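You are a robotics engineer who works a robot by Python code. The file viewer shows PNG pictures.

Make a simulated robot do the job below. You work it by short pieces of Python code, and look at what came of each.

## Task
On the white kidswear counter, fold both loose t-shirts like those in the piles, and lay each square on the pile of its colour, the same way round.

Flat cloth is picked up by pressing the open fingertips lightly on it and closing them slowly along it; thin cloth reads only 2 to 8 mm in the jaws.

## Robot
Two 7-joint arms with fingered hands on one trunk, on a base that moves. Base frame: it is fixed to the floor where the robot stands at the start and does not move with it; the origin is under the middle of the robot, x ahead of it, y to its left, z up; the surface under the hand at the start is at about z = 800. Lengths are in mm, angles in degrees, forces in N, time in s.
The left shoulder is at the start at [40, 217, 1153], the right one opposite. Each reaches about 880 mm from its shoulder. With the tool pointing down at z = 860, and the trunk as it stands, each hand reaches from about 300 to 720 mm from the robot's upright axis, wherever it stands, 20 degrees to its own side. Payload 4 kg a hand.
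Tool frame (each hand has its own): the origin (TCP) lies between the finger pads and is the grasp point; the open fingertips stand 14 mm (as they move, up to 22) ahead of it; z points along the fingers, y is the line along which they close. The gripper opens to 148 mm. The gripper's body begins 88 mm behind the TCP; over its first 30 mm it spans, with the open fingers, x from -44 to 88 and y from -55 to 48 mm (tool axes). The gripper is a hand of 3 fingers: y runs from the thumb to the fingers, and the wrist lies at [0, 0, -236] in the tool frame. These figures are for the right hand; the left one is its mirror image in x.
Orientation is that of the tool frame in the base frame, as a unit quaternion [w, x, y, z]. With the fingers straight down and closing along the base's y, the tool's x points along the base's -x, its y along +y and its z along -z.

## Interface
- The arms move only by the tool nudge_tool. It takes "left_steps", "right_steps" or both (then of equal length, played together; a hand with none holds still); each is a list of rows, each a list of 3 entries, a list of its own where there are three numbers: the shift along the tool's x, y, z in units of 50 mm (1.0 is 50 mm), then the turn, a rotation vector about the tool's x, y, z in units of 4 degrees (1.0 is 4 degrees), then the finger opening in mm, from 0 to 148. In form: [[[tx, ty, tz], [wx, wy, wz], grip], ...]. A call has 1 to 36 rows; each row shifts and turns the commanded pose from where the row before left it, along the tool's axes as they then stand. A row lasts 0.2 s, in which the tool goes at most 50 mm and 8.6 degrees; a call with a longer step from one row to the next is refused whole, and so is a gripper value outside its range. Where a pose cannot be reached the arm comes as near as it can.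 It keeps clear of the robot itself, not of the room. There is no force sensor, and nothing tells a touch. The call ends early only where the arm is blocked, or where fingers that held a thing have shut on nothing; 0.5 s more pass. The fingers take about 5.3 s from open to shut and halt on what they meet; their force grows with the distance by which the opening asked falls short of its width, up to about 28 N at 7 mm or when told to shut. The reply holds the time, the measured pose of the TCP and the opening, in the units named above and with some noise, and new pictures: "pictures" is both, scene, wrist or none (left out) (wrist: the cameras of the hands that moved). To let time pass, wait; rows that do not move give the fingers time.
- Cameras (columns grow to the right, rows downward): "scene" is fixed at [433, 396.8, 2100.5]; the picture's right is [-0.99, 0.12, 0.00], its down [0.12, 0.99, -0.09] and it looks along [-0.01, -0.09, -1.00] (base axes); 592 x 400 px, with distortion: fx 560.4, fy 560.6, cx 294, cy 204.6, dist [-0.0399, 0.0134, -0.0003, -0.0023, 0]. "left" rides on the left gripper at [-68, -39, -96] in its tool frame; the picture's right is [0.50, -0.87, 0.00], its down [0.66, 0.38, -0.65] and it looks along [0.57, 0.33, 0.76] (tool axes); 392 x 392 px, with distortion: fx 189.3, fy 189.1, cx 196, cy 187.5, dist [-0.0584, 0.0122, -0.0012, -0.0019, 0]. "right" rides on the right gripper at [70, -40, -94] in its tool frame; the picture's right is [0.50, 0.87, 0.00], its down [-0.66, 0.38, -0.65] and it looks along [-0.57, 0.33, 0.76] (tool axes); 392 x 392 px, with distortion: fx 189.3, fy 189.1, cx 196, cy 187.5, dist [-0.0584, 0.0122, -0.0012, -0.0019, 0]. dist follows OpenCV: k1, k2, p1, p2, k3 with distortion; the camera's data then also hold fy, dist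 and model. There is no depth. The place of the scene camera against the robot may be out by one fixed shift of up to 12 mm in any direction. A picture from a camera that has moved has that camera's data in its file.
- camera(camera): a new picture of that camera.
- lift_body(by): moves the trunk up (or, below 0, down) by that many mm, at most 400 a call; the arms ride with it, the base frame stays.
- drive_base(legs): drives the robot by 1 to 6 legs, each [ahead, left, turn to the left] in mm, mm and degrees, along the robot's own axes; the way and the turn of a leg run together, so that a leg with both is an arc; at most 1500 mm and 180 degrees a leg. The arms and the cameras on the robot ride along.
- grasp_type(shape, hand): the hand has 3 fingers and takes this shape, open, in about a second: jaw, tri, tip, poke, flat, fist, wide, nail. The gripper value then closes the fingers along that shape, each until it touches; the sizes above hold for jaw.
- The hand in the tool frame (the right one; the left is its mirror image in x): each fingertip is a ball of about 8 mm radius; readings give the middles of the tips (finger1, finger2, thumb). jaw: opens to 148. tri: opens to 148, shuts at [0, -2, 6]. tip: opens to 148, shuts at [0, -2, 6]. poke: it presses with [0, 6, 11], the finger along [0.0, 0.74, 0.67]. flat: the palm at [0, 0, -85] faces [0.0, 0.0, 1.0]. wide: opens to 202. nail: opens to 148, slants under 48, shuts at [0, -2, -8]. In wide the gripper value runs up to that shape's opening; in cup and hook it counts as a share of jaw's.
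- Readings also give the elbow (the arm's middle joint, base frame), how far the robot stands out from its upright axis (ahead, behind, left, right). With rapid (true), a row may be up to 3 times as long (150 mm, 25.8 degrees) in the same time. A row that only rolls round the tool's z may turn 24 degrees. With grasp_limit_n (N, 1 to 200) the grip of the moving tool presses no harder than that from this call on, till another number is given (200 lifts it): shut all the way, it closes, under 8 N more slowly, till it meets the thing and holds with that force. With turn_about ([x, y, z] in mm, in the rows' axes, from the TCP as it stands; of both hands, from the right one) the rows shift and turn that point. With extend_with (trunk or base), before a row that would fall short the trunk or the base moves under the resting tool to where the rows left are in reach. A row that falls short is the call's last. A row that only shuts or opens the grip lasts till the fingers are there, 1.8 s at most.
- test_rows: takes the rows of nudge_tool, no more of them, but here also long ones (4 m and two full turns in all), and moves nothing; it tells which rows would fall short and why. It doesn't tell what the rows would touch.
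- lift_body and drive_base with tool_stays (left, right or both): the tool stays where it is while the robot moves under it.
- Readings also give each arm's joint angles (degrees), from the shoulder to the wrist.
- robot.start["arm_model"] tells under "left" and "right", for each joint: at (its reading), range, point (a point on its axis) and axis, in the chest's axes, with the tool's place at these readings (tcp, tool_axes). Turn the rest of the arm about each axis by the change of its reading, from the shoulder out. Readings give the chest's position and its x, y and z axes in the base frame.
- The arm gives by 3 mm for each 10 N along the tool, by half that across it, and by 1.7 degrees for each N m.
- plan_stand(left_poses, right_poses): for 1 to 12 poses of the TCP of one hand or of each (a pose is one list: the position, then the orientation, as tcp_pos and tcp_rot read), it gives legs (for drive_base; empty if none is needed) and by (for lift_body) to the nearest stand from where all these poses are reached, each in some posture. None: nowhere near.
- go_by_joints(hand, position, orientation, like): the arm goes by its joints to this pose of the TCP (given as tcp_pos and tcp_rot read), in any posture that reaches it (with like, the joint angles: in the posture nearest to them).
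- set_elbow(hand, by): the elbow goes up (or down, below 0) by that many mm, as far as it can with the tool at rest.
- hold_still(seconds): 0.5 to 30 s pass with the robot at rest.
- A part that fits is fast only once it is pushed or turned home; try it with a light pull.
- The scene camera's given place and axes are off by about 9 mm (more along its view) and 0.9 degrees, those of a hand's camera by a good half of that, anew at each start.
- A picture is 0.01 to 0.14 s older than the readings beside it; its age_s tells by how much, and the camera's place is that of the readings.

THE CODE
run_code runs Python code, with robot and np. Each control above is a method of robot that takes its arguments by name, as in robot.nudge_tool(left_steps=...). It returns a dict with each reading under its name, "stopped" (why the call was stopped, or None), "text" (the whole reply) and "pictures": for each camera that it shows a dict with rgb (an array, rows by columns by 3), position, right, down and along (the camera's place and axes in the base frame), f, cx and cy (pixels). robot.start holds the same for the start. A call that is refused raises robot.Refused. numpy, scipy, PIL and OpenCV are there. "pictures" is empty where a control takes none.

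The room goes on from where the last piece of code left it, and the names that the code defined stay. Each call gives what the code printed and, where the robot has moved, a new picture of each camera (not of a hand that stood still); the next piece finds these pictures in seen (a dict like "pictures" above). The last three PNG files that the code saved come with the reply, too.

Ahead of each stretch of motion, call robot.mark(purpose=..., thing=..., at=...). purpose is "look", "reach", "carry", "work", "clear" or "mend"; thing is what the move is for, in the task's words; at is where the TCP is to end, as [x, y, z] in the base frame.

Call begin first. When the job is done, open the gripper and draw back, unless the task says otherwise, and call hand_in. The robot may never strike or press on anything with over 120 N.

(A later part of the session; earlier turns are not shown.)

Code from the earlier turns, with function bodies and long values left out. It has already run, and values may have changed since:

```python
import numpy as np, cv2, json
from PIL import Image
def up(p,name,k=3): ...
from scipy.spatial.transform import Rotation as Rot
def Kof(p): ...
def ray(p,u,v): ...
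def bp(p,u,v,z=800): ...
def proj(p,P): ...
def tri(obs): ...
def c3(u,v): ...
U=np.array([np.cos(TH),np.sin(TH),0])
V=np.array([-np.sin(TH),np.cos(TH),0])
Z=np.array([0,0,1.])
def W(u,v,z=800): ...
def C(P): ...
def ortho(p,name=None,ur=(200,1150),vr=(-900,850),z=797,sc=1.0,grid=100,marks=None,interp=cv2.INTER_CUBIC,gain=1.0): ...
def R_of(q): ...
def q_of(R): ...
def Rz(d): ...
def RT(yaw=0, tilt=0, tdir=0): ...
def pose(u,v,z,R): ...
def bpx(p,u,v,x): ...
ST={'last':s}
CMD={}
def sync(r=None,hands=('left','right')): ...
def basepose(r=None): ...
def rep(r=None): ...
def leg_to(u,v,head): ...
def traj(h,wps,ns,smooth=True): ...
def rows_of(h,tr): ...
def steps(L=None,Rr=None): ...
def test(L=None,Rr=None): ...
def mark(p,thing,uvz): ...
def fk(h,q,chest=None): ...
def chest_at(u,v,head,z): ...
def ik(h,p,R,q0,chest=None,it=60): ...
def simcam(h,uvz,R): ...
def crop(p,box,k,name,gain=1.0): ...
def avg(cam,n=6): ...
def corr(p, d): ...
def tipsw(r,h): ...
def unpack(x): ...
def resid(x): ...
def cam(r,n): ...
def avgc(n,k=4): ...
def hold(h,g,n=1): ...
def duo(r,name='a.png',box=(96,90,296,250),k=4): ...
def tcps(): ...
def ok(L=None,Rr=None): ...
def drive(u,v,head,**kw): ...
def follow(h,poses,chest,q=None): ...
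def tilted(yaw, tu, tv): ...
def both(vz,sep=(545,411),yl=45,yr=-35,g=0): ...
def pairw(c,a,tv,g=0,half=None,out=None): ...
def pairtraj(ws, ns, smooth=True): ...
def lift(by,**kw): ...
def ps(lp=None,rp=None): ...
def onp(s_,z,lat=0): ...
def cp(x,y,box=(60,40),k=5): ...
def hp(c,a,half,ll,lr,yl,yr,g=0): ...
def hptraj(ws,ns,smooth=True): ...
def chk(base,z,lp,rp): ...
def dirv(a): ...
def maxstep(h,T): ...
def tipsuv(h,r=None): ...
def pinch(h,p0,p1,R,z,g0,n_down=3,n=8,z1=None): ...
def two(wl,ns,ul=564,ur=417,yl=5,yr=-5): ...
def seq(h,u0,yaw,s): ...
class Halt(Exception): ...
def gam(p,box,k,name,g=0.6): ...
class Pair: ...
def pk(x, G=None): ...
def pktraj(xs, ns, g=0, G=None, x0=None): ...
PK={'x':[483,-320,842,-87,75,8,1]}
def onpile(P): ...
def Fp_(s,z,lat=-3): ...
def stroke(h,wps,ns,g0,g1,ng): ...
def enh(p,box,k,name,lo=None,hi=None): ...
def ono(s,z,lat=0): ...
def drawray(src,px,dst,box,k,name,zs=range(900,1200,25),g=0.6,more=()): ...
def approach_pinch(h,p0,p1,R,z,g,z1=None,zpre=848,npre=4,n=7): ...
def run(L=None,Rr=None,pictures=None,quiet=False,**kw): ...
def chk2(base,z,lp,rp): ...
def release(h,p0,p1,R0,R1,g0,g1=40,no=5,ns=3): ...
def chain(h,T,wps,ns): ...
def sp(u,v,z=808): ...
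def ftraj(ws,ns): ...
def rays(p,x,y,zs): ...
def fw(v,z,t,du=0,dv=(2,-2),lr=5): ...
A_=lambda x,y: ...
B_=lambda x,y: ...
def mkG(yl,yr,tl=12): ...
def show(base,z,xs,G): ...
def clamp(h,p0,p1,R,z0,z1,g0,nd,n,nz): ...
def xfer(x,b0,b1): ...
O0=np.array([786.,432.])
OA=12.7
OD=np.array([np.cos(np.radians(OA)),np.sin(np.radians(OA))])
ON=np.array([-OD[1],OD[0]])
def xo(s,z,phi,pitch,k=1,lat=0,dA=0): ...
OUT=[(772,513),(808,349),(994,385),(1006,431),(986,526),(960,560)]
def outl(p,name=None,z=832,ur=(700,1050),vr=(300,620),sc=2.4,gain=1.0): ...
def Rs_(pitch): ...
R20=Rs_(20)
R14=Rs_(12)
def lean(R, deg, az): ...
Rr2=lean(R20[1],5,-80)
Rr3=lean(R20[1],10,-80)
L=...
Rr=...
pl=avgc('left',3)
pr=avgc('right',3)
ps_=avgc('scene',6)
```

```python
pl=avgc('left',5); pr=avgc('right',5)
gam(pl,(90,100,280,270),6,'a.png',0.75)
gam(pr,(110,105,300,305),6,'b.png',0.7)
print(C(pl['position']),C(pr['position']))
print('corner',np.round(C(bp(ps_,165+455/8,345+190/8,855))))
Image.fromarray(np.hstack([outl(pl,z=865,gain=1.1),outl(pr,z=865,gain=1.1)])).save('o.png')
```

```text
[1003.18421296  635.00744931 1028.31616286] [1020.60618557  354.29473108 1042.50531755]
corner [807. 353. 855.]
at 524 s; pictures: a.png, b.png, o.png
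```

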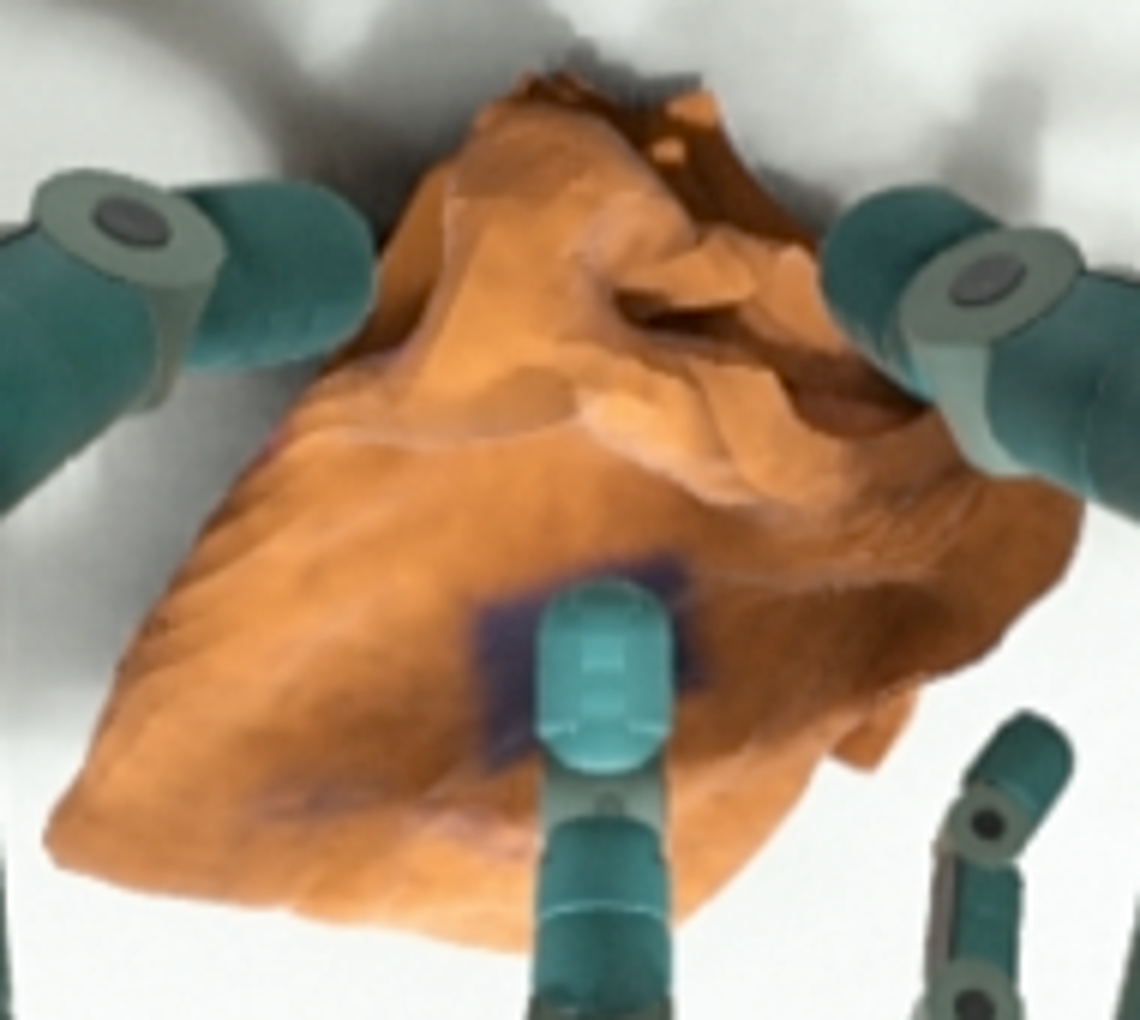

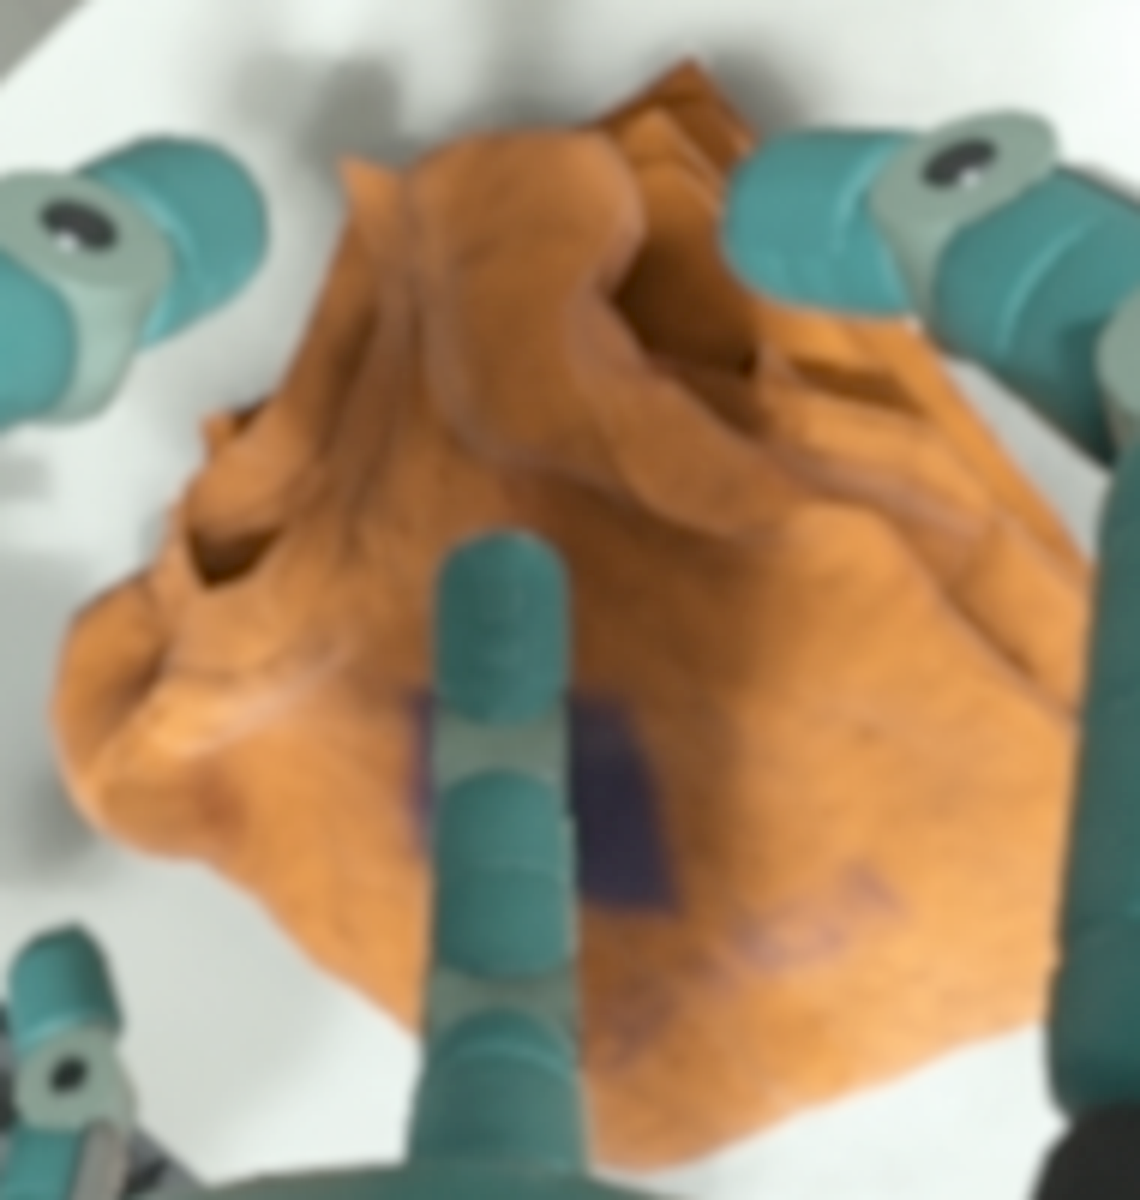

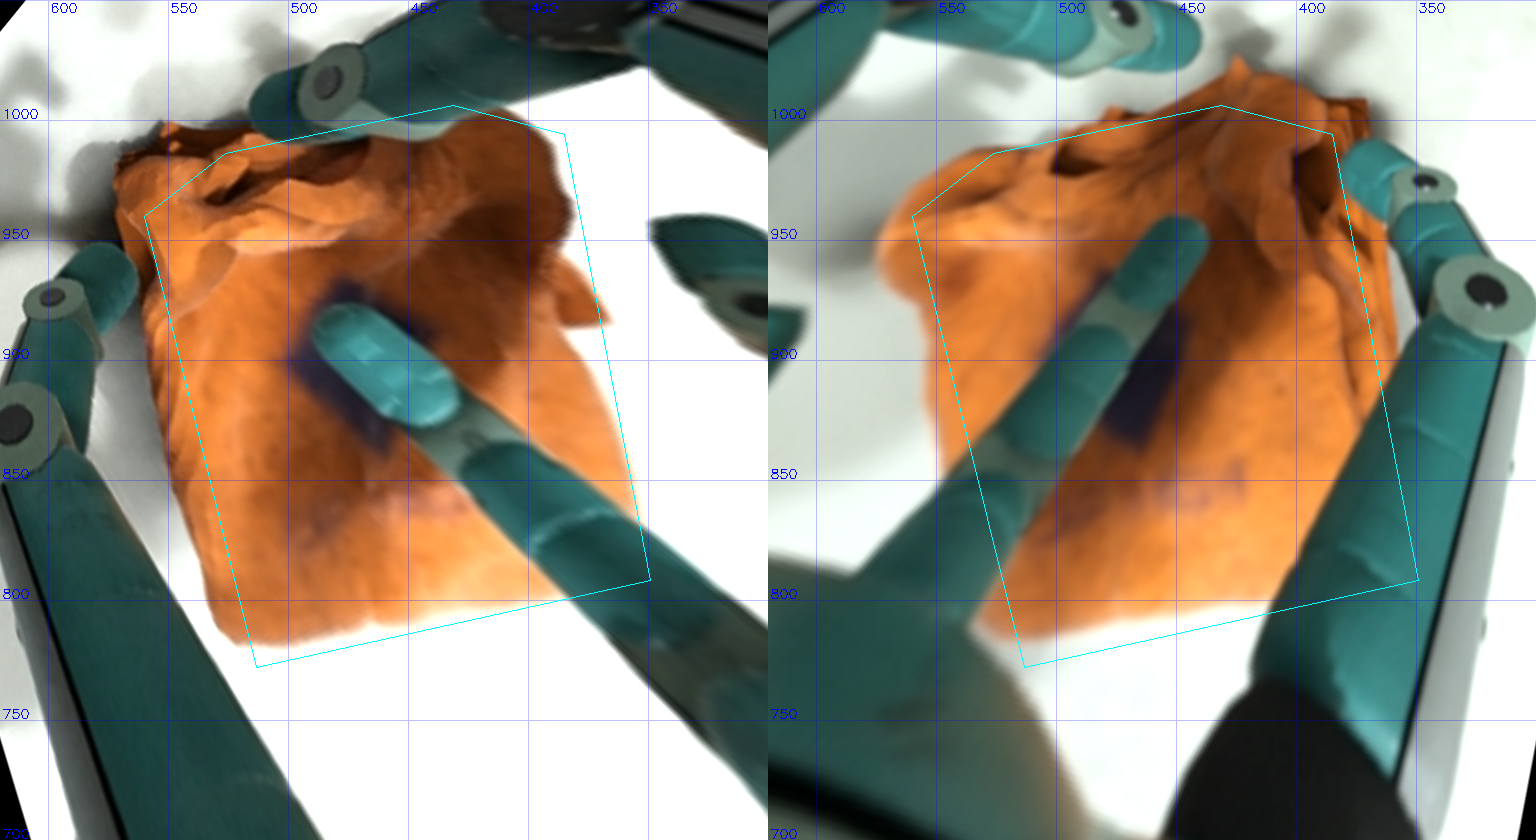

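```python
A_=lambda x,y:(pl,90+x/6,100+y/6); B_=lambda x,y:(pr,110+x/6,105+y/6)
def so(X):
    c=C(X); d=c[:2]-O0; return np.round([d@OD,d@ON,c[2]],0)
for nm,a,b in [('ridge corner',A_(578,405),B_(95,785)),('ridge in',A_(745,500),B_(350,650)),('diamond bottom',A_(487,772),B_(680,912)),('diamond top',A_(680,555),B_(420,692)),('diamond right',A_(705,688),B_(630,700)),('fold L',A_(48,850),B_(610,1165)),('R wad',A_(1075,560),B_(470,430)),('R wad2',A_(1000,640),B_(640,490)),('tab',A_(875,768),B_(760,345)),('tab2',A_(875,768),B_(990,530)),('neck hole L',A_(622,305),B_(205,580)),('collar L',A_(800,250),B_(185,520)),('L sh',A_(450,200),B_(55,700))]:
    X,res=tri([a,b]); print(nm,np.round(C(X)),so(X),np.round(res,1))
```

```text
ridge corner [958. 539. 888.] [191.  66. 888.] [2.6 2.6]
ridge in [954. 482. 870.] [175.  12. 870.] [0.6 0.6]
diamond bottom [863. 463. 868.] [ 82.  13. 868.] [0.6 0.6]
diamond top [936. 478. 866.] [157.  12. 866.] [0.7 0.7]
diamond right [914. 441. 868.] [127. -19. 868.] [1.7 1.7]
fold L [790. 528. 867.] [ 25.  93. 867.] [1. 1.]
R wad [990. 425. 888.] [197. -52. 888.] [6.5 6.5]
R wad2 [966. 409. 885.] [171. -62. 885.] [5.9 5.9]
tab [945. 387. 873.] [145. -79. 873.] [21.1 21.1]
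tab2 [918. 369. 868.] [115. -91. 868.] [0.7 0.7]
neck hole L [968. 519. 844.] [197.  45. 844.] [6.4 6.4]
collar L [991. 506. 852.] [216.  27. 852.] [2.1 2.1]
L sh [965. 564. 859.] [204.  90. 859.] [6.6 6.6]
at 524 s; pictures: none, as the robot has not moved
```

```python
R0l,R0r=Rs_(0)
RLb=R0l; RRb=lean(R0r,3,OA+90)
mark('mend','orange t-shirt: square it on the pile',ono(55,865,77))
L=traj('left',[(ono(130,935,84),Rs_(6)[0],48),(ono(56,915,78),RLb,44)],[5,5])
Rr=traj('right',[(ono(125,937,-64),lean(Rs_(10)[1],4,-80),48),(ono(52,915,-54),RRb,44)],[5,5])
print(ok(L,Rr),maxstep('right',Rr))
r=run(L,Rr,pictures='both')
pl=avgc('left',4); pr=avgc('right',4); ps_=avgc('scene',6)
def outm(p,h,z,ur,vr,sc=4):
    im=ortho(p,None,ur=ur,vr=vr,z=z,sc=sc,grid=50,marks=tipsuv(h))
    pts=np.array([[(vr[1]-v)*sc,(ur[1]-u)*sc] for u,v in OUT]).astype(np.int32)
    cv2.polylines(im,[pts],True,(0,255,255),1); return im
Image.fromarray(np.hstack([outm(pl,'left',860,(750,1020),(420,600)),outm(pr,'right',860,(750,1020),(320,500))])).save('b.png')
Image.fromarray(np.hstack([cv2.resize(x['rgb'].astype(np.uint8),None,fx=2,fy=2,interpolation=cv2.INTER_CUBIC) for x in (pl,pr)])).save('a.png')
```

```text
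OK (np.float64(16.4), np.float64(2.4))
t 527.0 stopped None base [ 748.2 1047.4  -59.1] chest z 1106.0
  left uvz [823.2 520.4 915.1] err [-0.2 -0.   0.1] ang 0.2 open 43.8 tipz [895.6 906.8 901.3] q [107, -14, -106, 71, -100, 80, 111] elb [1022.  777. 1198.]
  right uvz [847.8 390.1 915.1] err [-0.8 -0.7  0.1] ang 0.3 open 42.4 tipz [897.3 906.1 901.3] q [104, 22, -118, 48, -97, 111, -94] elb [ 662.  552. 1177.]
at 527 s; pictures: scene, right, left, b.png, a.png
```

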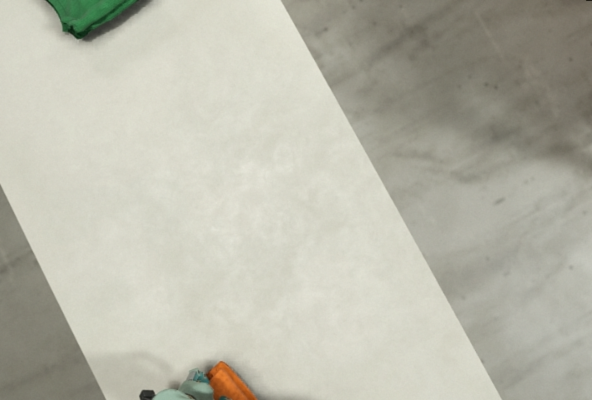

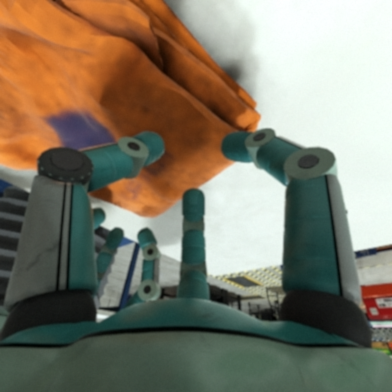

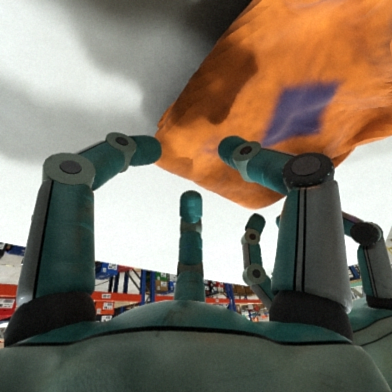

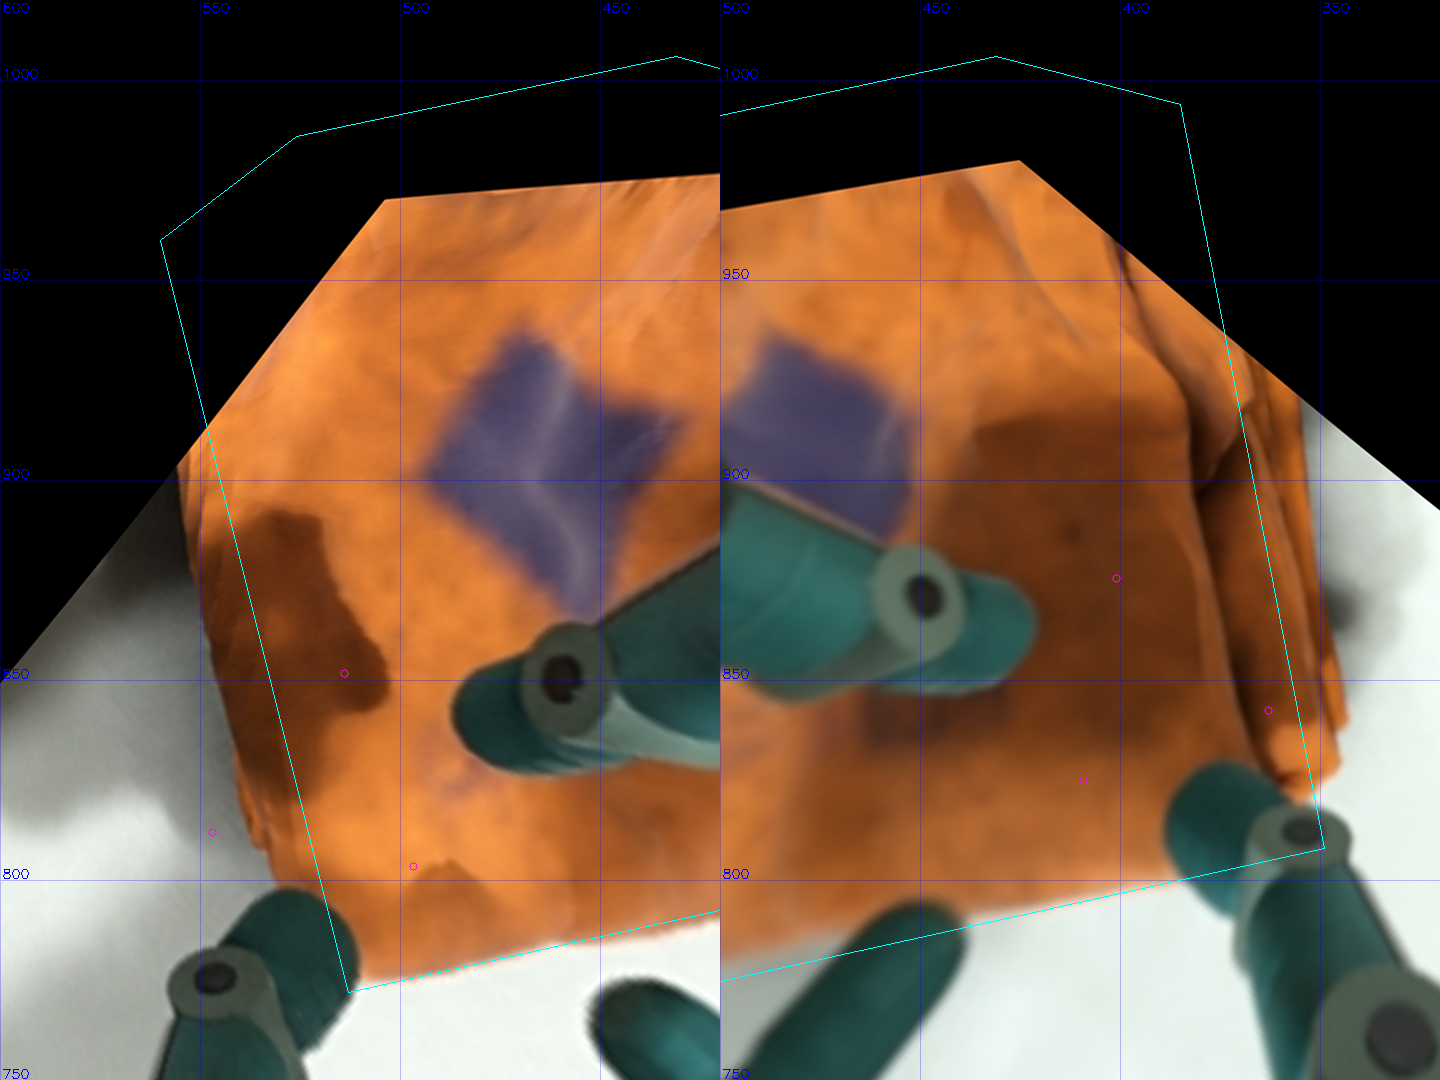

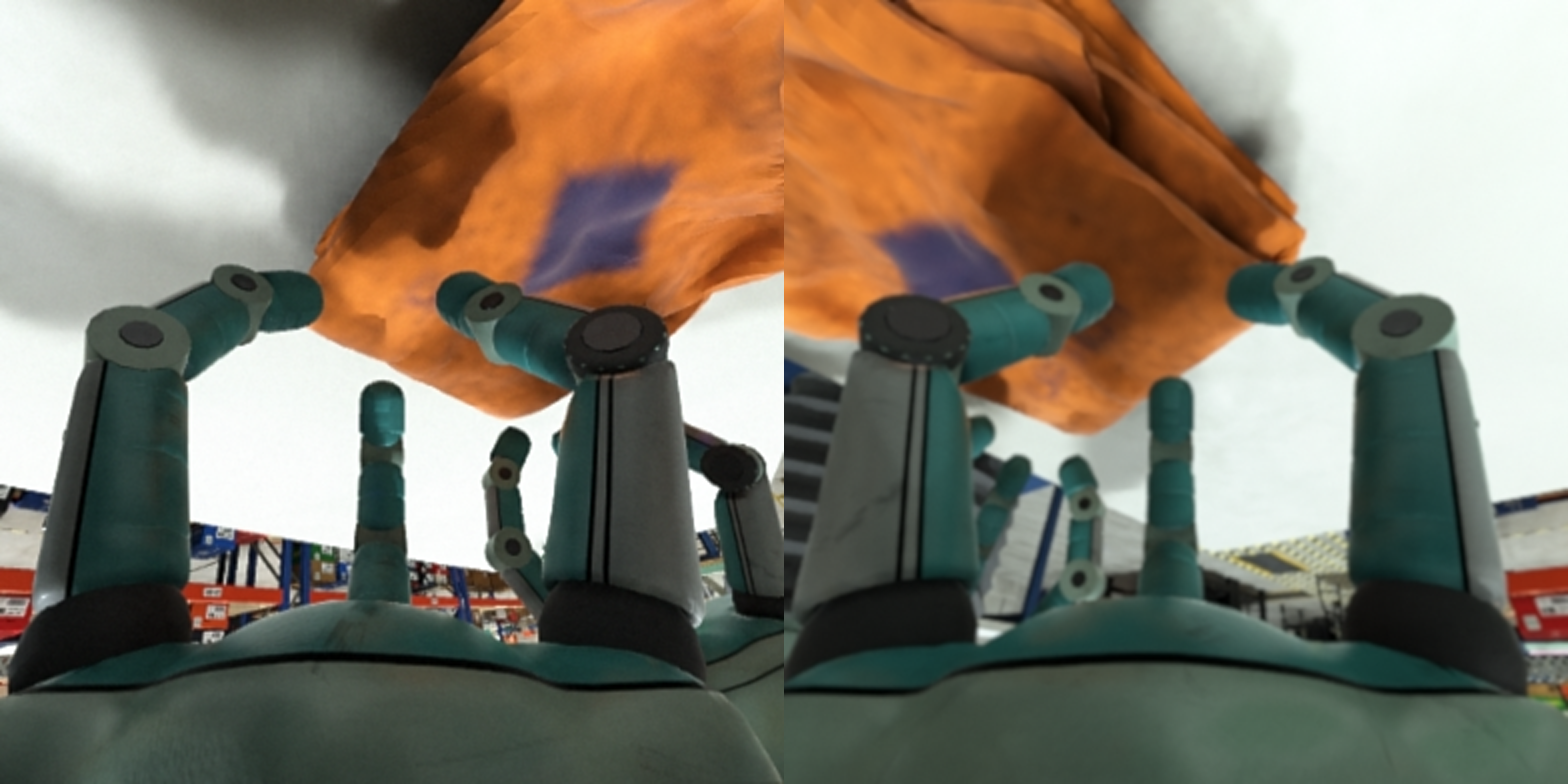

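```python
L=clamp('left',ono(58,0,78)[:2],ono(56,0,76)[:2],RLb,868,864.5,44,4,8,6)
Rr=clamp('right',ono(54,0,-58)[:2],ono(52,0,-56)[:2],RRb,869,865,44,4,8,6)
print(ok(L,Rr))
try:
    r=run(L,Rr,pictures='both')
except Halt as e:
    print('HALT',e); r=ST['last']
pl=avgc('left',2); pr=avgc('right',2); ps_=avgc('scene',6)
Image.fromarray(np.hstack([cv2.resize(x['rgb'].astype(np.uint8),None,fx=2,fy=2,interpolation=cv2.INTER_CUBIC) for x in (pl,pr)])).save('a.png')
gam(ps_,(165,345,275,400),8,'o.png',0.8)
```

```text
OK
t 531.4 stopped None base [ 748.2 1047.4  -59.1] chest z 1106.0
  left uvz [823.6 518.5 864.8] err [-0.3  0.1  0.3] ang 0.1 open 18.2 tipz [853.  856.6 853.1] q [101, -15, -108, 71, -103, 76, 114] elb [1021.  770. 1166.]
  right uvz [848.7 388.5 866. ] err [-0.4 -0.3  1. ] ang 0.3 open 15.0 tipz [854.  858.1 854.7] q [99, 22, -117, 48, -97, 105, -92] elb [ 664.  547. 1147.]
at 532 s; pictures: scene, right, left, a.png, o.png
```

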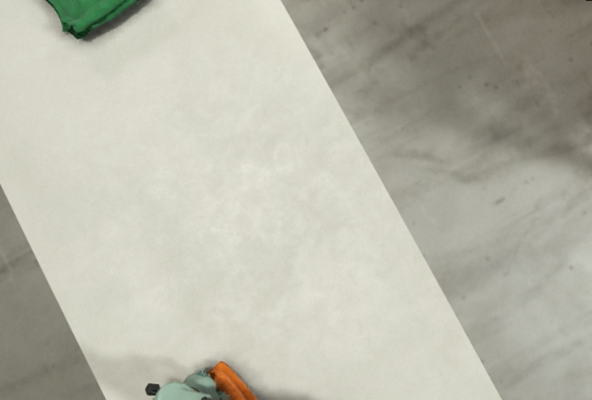

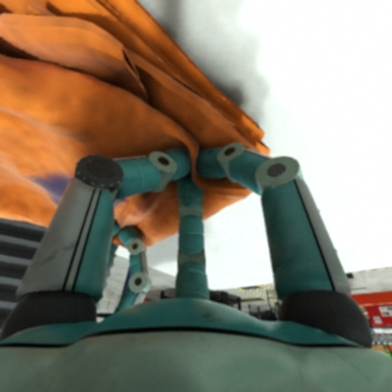

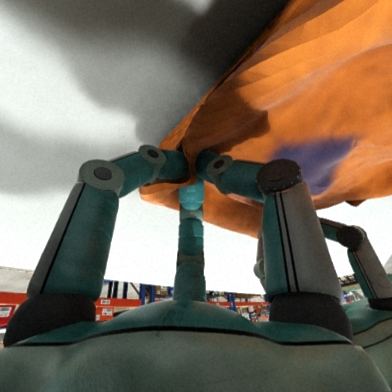

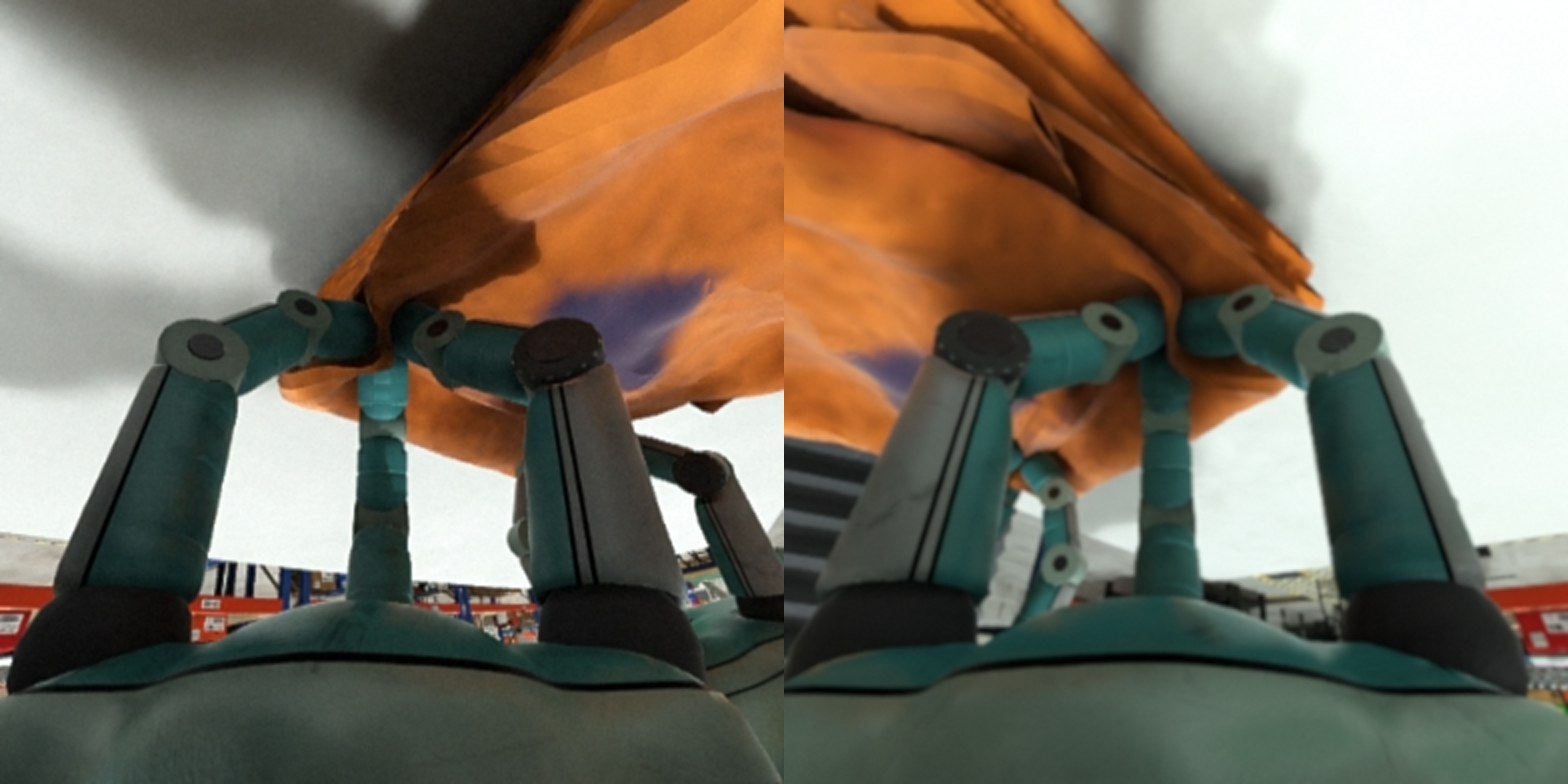

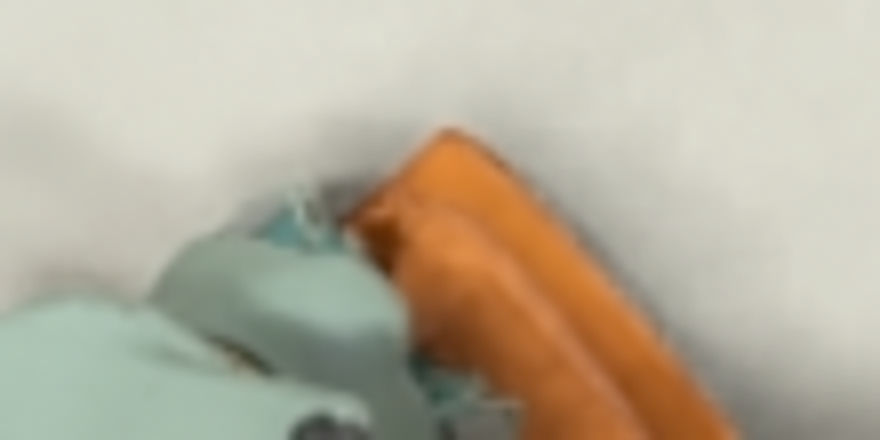

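```python
mark('mend','orange t-shirt: draw the top layer back square',ono(24,870,69))
L=traj('left',[(ono(48,882,74),RLb,0),(ono(32,884,70),RLb,0),(ono(23,871,68),RLb,0)],[3,3,3])
Rr=traj('right',[(ono(45,882,-58),RRb,0),(ono(31,884,-62),RRb,0),(ono(23,871,-64),RRb,0)],[3,3,3])
print(ok(L,Rr))
r=run(L,Rr,pictures='both')
pl=avgc('left',3); pr=avgc('right',3); ps_=avgc('scene',6)
Image.fromarray(np.hstack([cv2.resize(x['rgb'].astype(np.uint8),None,fx=2,fy=2,interpolation=cv2.INTER_CUBIC) for x in (pl,pr)])).save('a.png')
gam(ps_,(165,345,275,400),8,'o.png',0.8)
Image.fromarray(np.hstack([outl(pl,z=865),outl(pr,z=865)])).save('b.png')
```

```text
OK
t 534.6 stopped None base [ 748.2 1047.4  -59.1] chest z 1106.0
  left uvz [793.2 503.3 870. ] err [-0.3 -0.1 -1. ] ang 0.1 open 18.1 tipz [858.2 861.8 858.3] q [101, -21, -108, 63, -101, 78, 110] elb [ 985.  763. 1161.]
  right uvz [822.2 374.3 871.9] err [-0.3 -0.3  0.9] ang 0.3 open 14.8 tipz [861.3 863.5 860.6] q [100, 24, -118, 47, -97, 106, -95] elb [ 648.  544. 1151.]
at 537 s; pictures: scene, right, left, a.png, o.png, b.png
```

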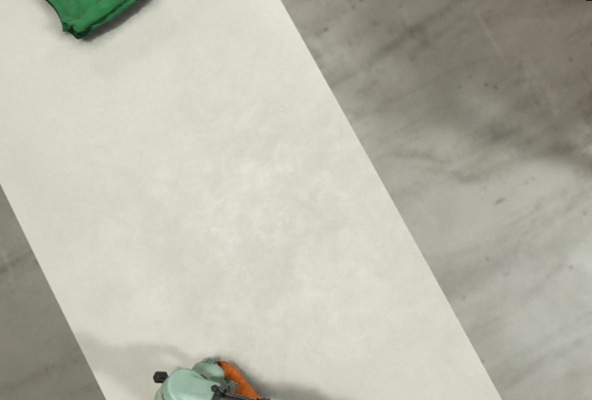

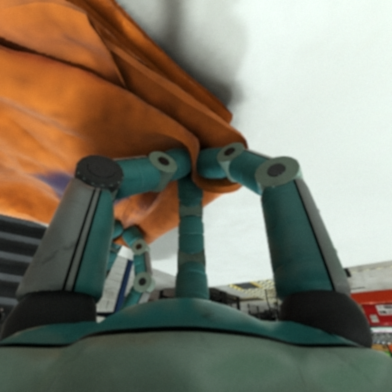

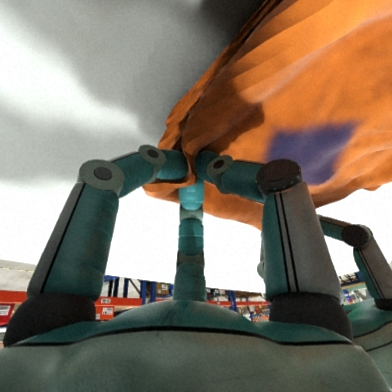

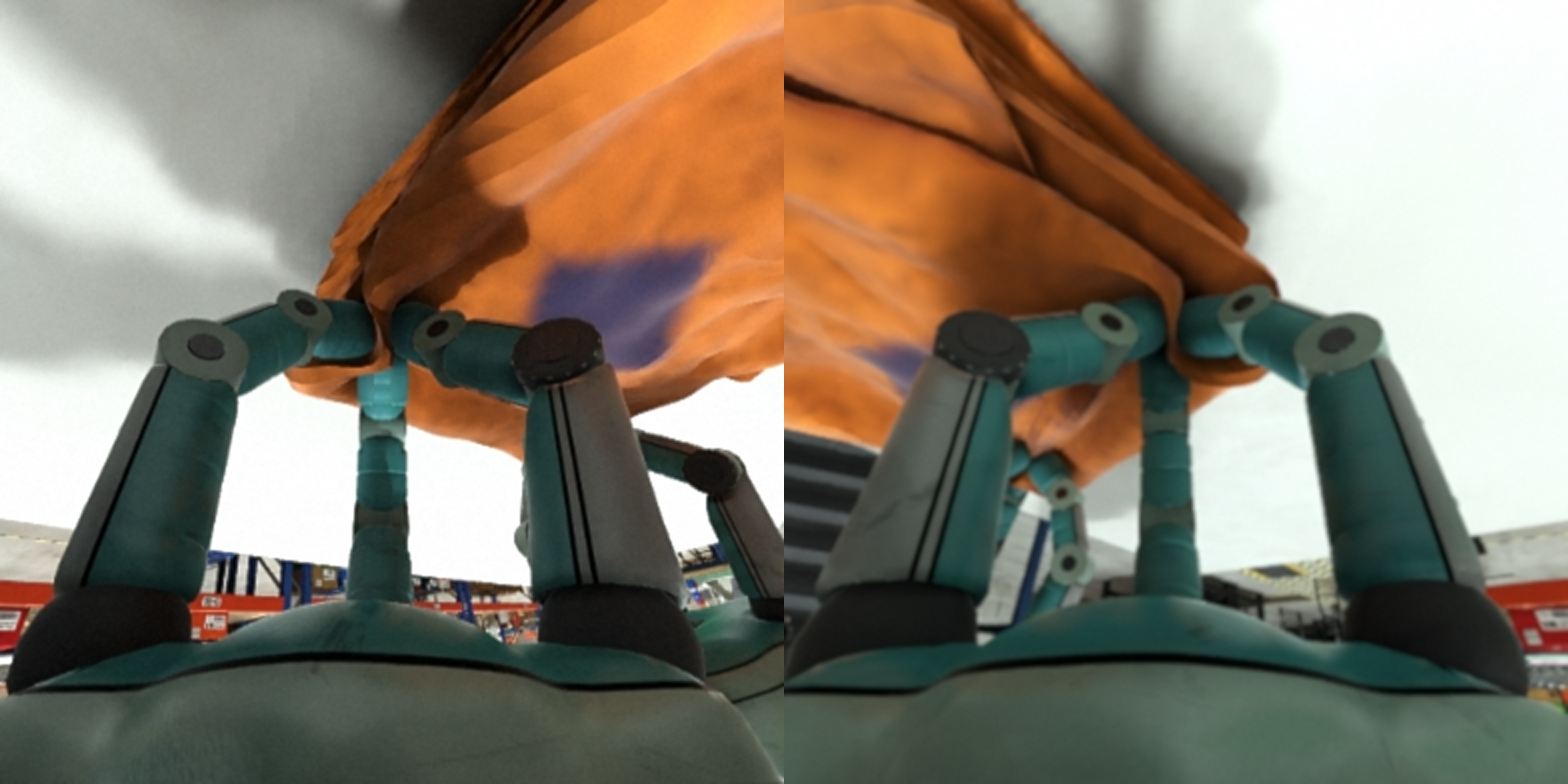

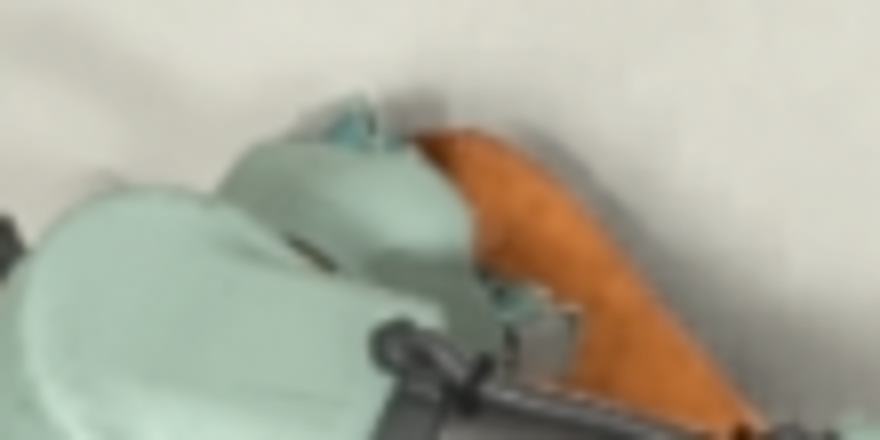

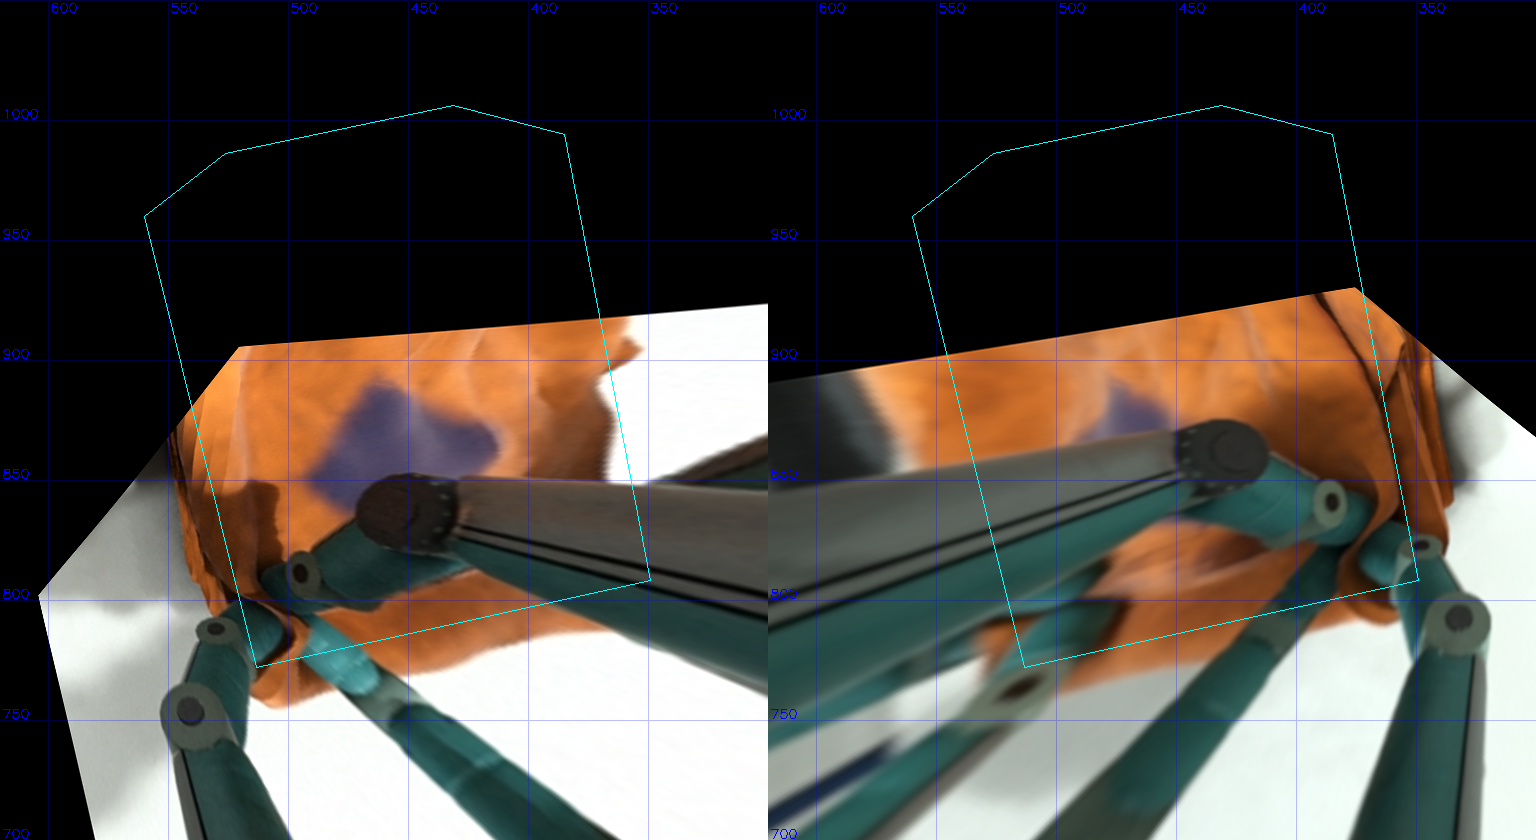

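```python
mark('clear','orange t-shirt: let go on the pile',ono(150,950,85))
L=stroke('left',[(ono(31,870,68),RLb,0)],[2],0,0,1); Rr=stroke('right',[(ono(30,870,-64),RRb,0)],[2],0,0,1)
L+=release('left',ono(31,870,68),ono(36,882,74),RLb,RLb,18,42,no=4,ns=2)
Rr+=release('right',ono(30,870,-64),ono(35,882,-70),RRb,RRb,15,42,no=5,ns=1)
L=chain('left',L,[(ono(45,925,78),RLb,42),(ono(160,955,90),Rs_(4)[0],42)],[3,6])
Rr=chain('right',Rr,[(ono(45,925,-72),lean(RRb,3,-55),42),(ono(160,955,-72),lean(R0r,17,-52),42)],[3,6])
print(ok(L,Rr))
r=run(L,Rr,pictures='both')
pl=avgc('left',4); pr=avgc('right',4); ps_=avgc('scene',6)
Image.fromarray(np.hstack([cv2.resize(x['rgb'].astype(np.uint8),None,fx=2,fy=2,interpolation=cv2.INTER_CUBIC) for x in (pl,pr)])).save('a.png')
gam(ps_,(165,345,275,400),8,'o.png',0.8)
Image.fromarray(np.hstack([outl(pl,z=863),outl(pr,z=863)])).save('b.png')
```

```text
OK
t 542.6 stopped None base [ 748.1 1047.5  -59.1] chest z 1106.0
  left uvz [922.4 555.1 954.2] err [ 0.1  0.1 -0.8] ang 0.3 open 41.7 tipz [934.6 944.6 942. ] q [113, -1, -107, 84, -100, 82, 108] elb [1097.  816. 1240.]
  right uvz [956.7 397.1 955.7] err [-1.2  0.1  0.7] ang 0.3 open 43.2 tipz [945.3 936.6 943.5] q [107, 18, -110, 60, -102, 92, -68] elb [ 679.  561. 1200.]
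at 543 s; pictures: scene, right, left, a.png, o.png, b.png
```

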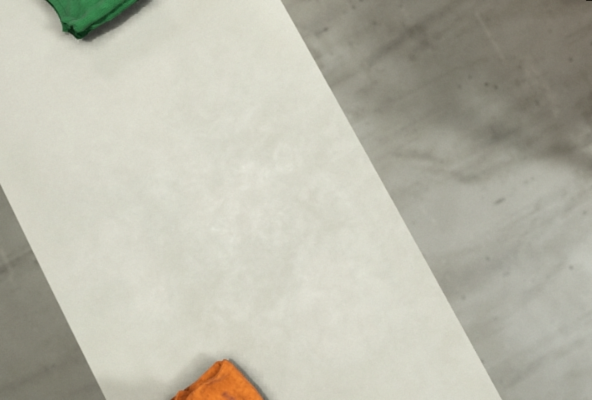

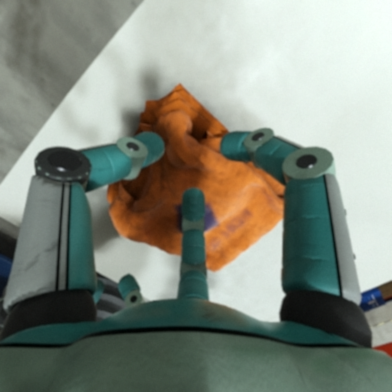

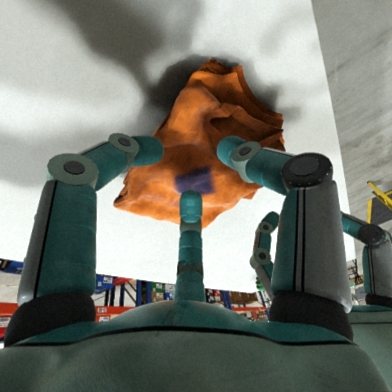

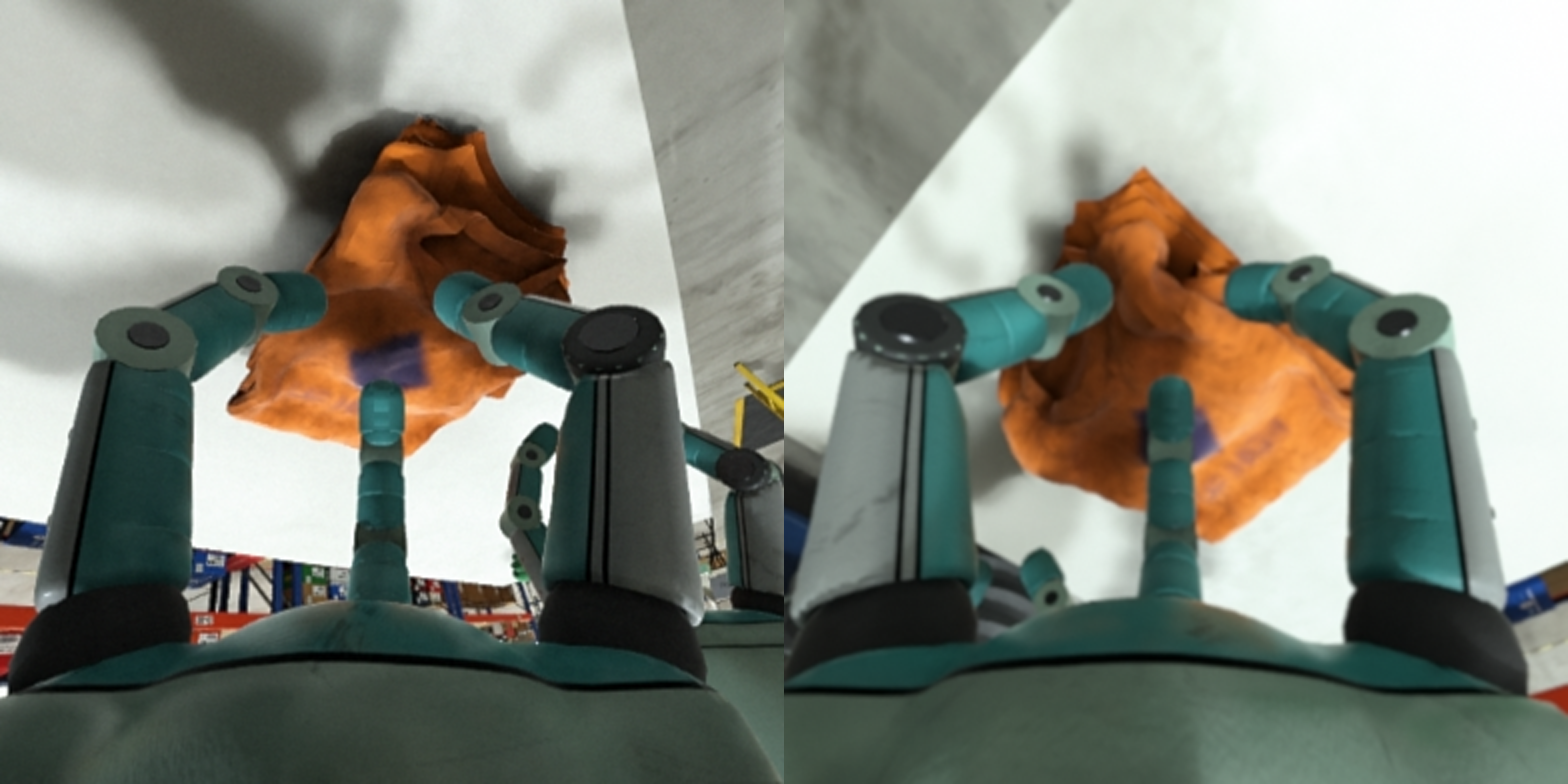

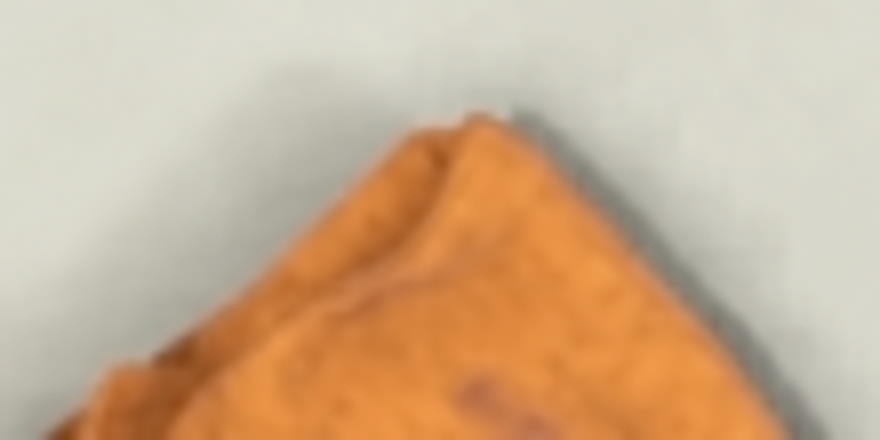

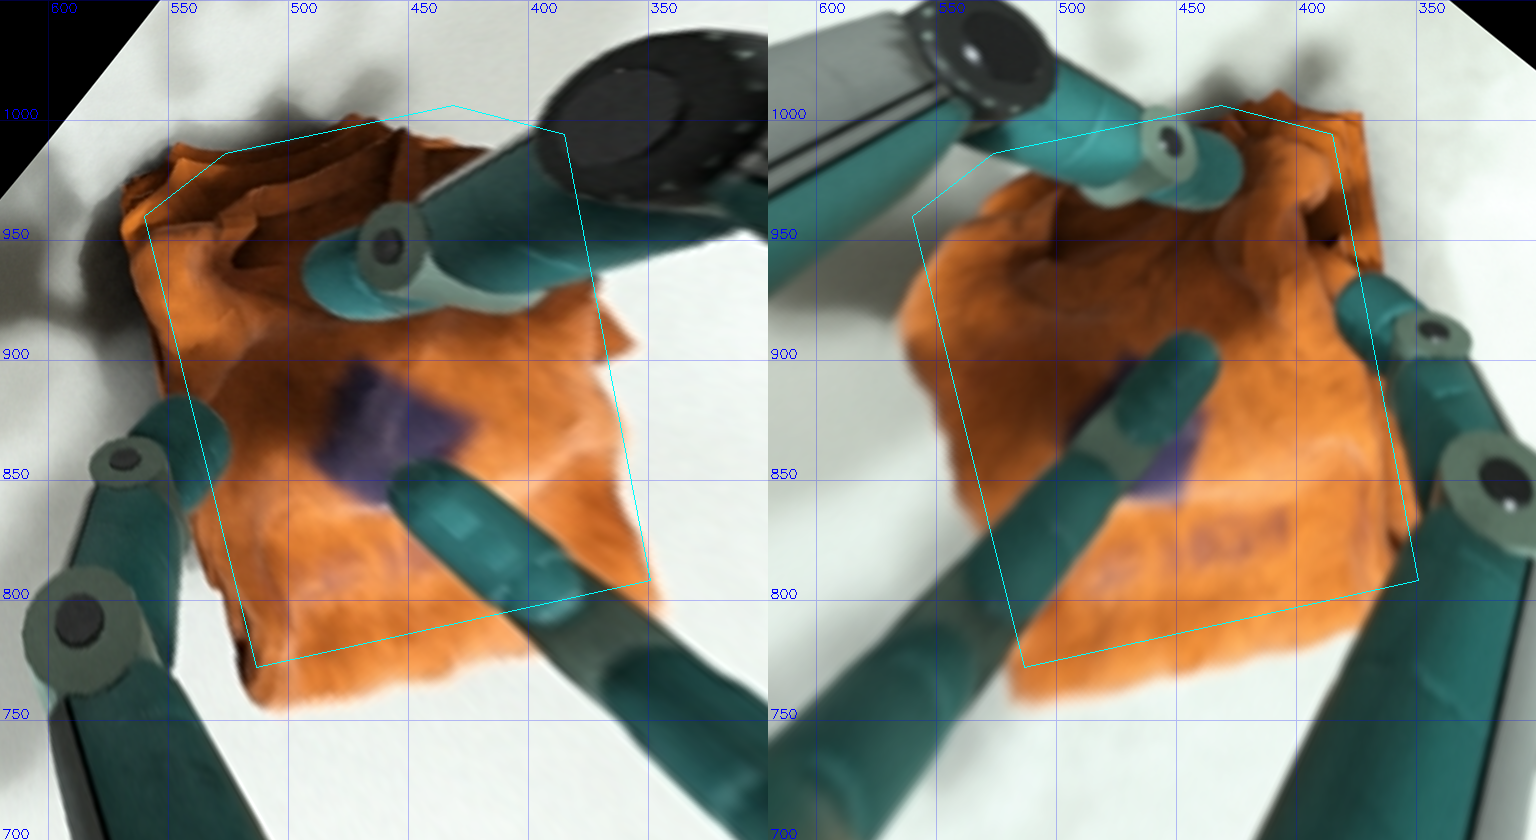

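```python
gam(pl,(105,50,295,235),6,'a.png',0.7)
gam(pr,(100,75,290,280),6,'b.png',0.7)
print(C(pl['position']),C(pr['position']))
```

```text
[ 970.09637845  629.85189136 1038.52750542] [1001.74471929  362.68072746 1061.35993702]
at 543 s; pictures: a.png, b.png
```

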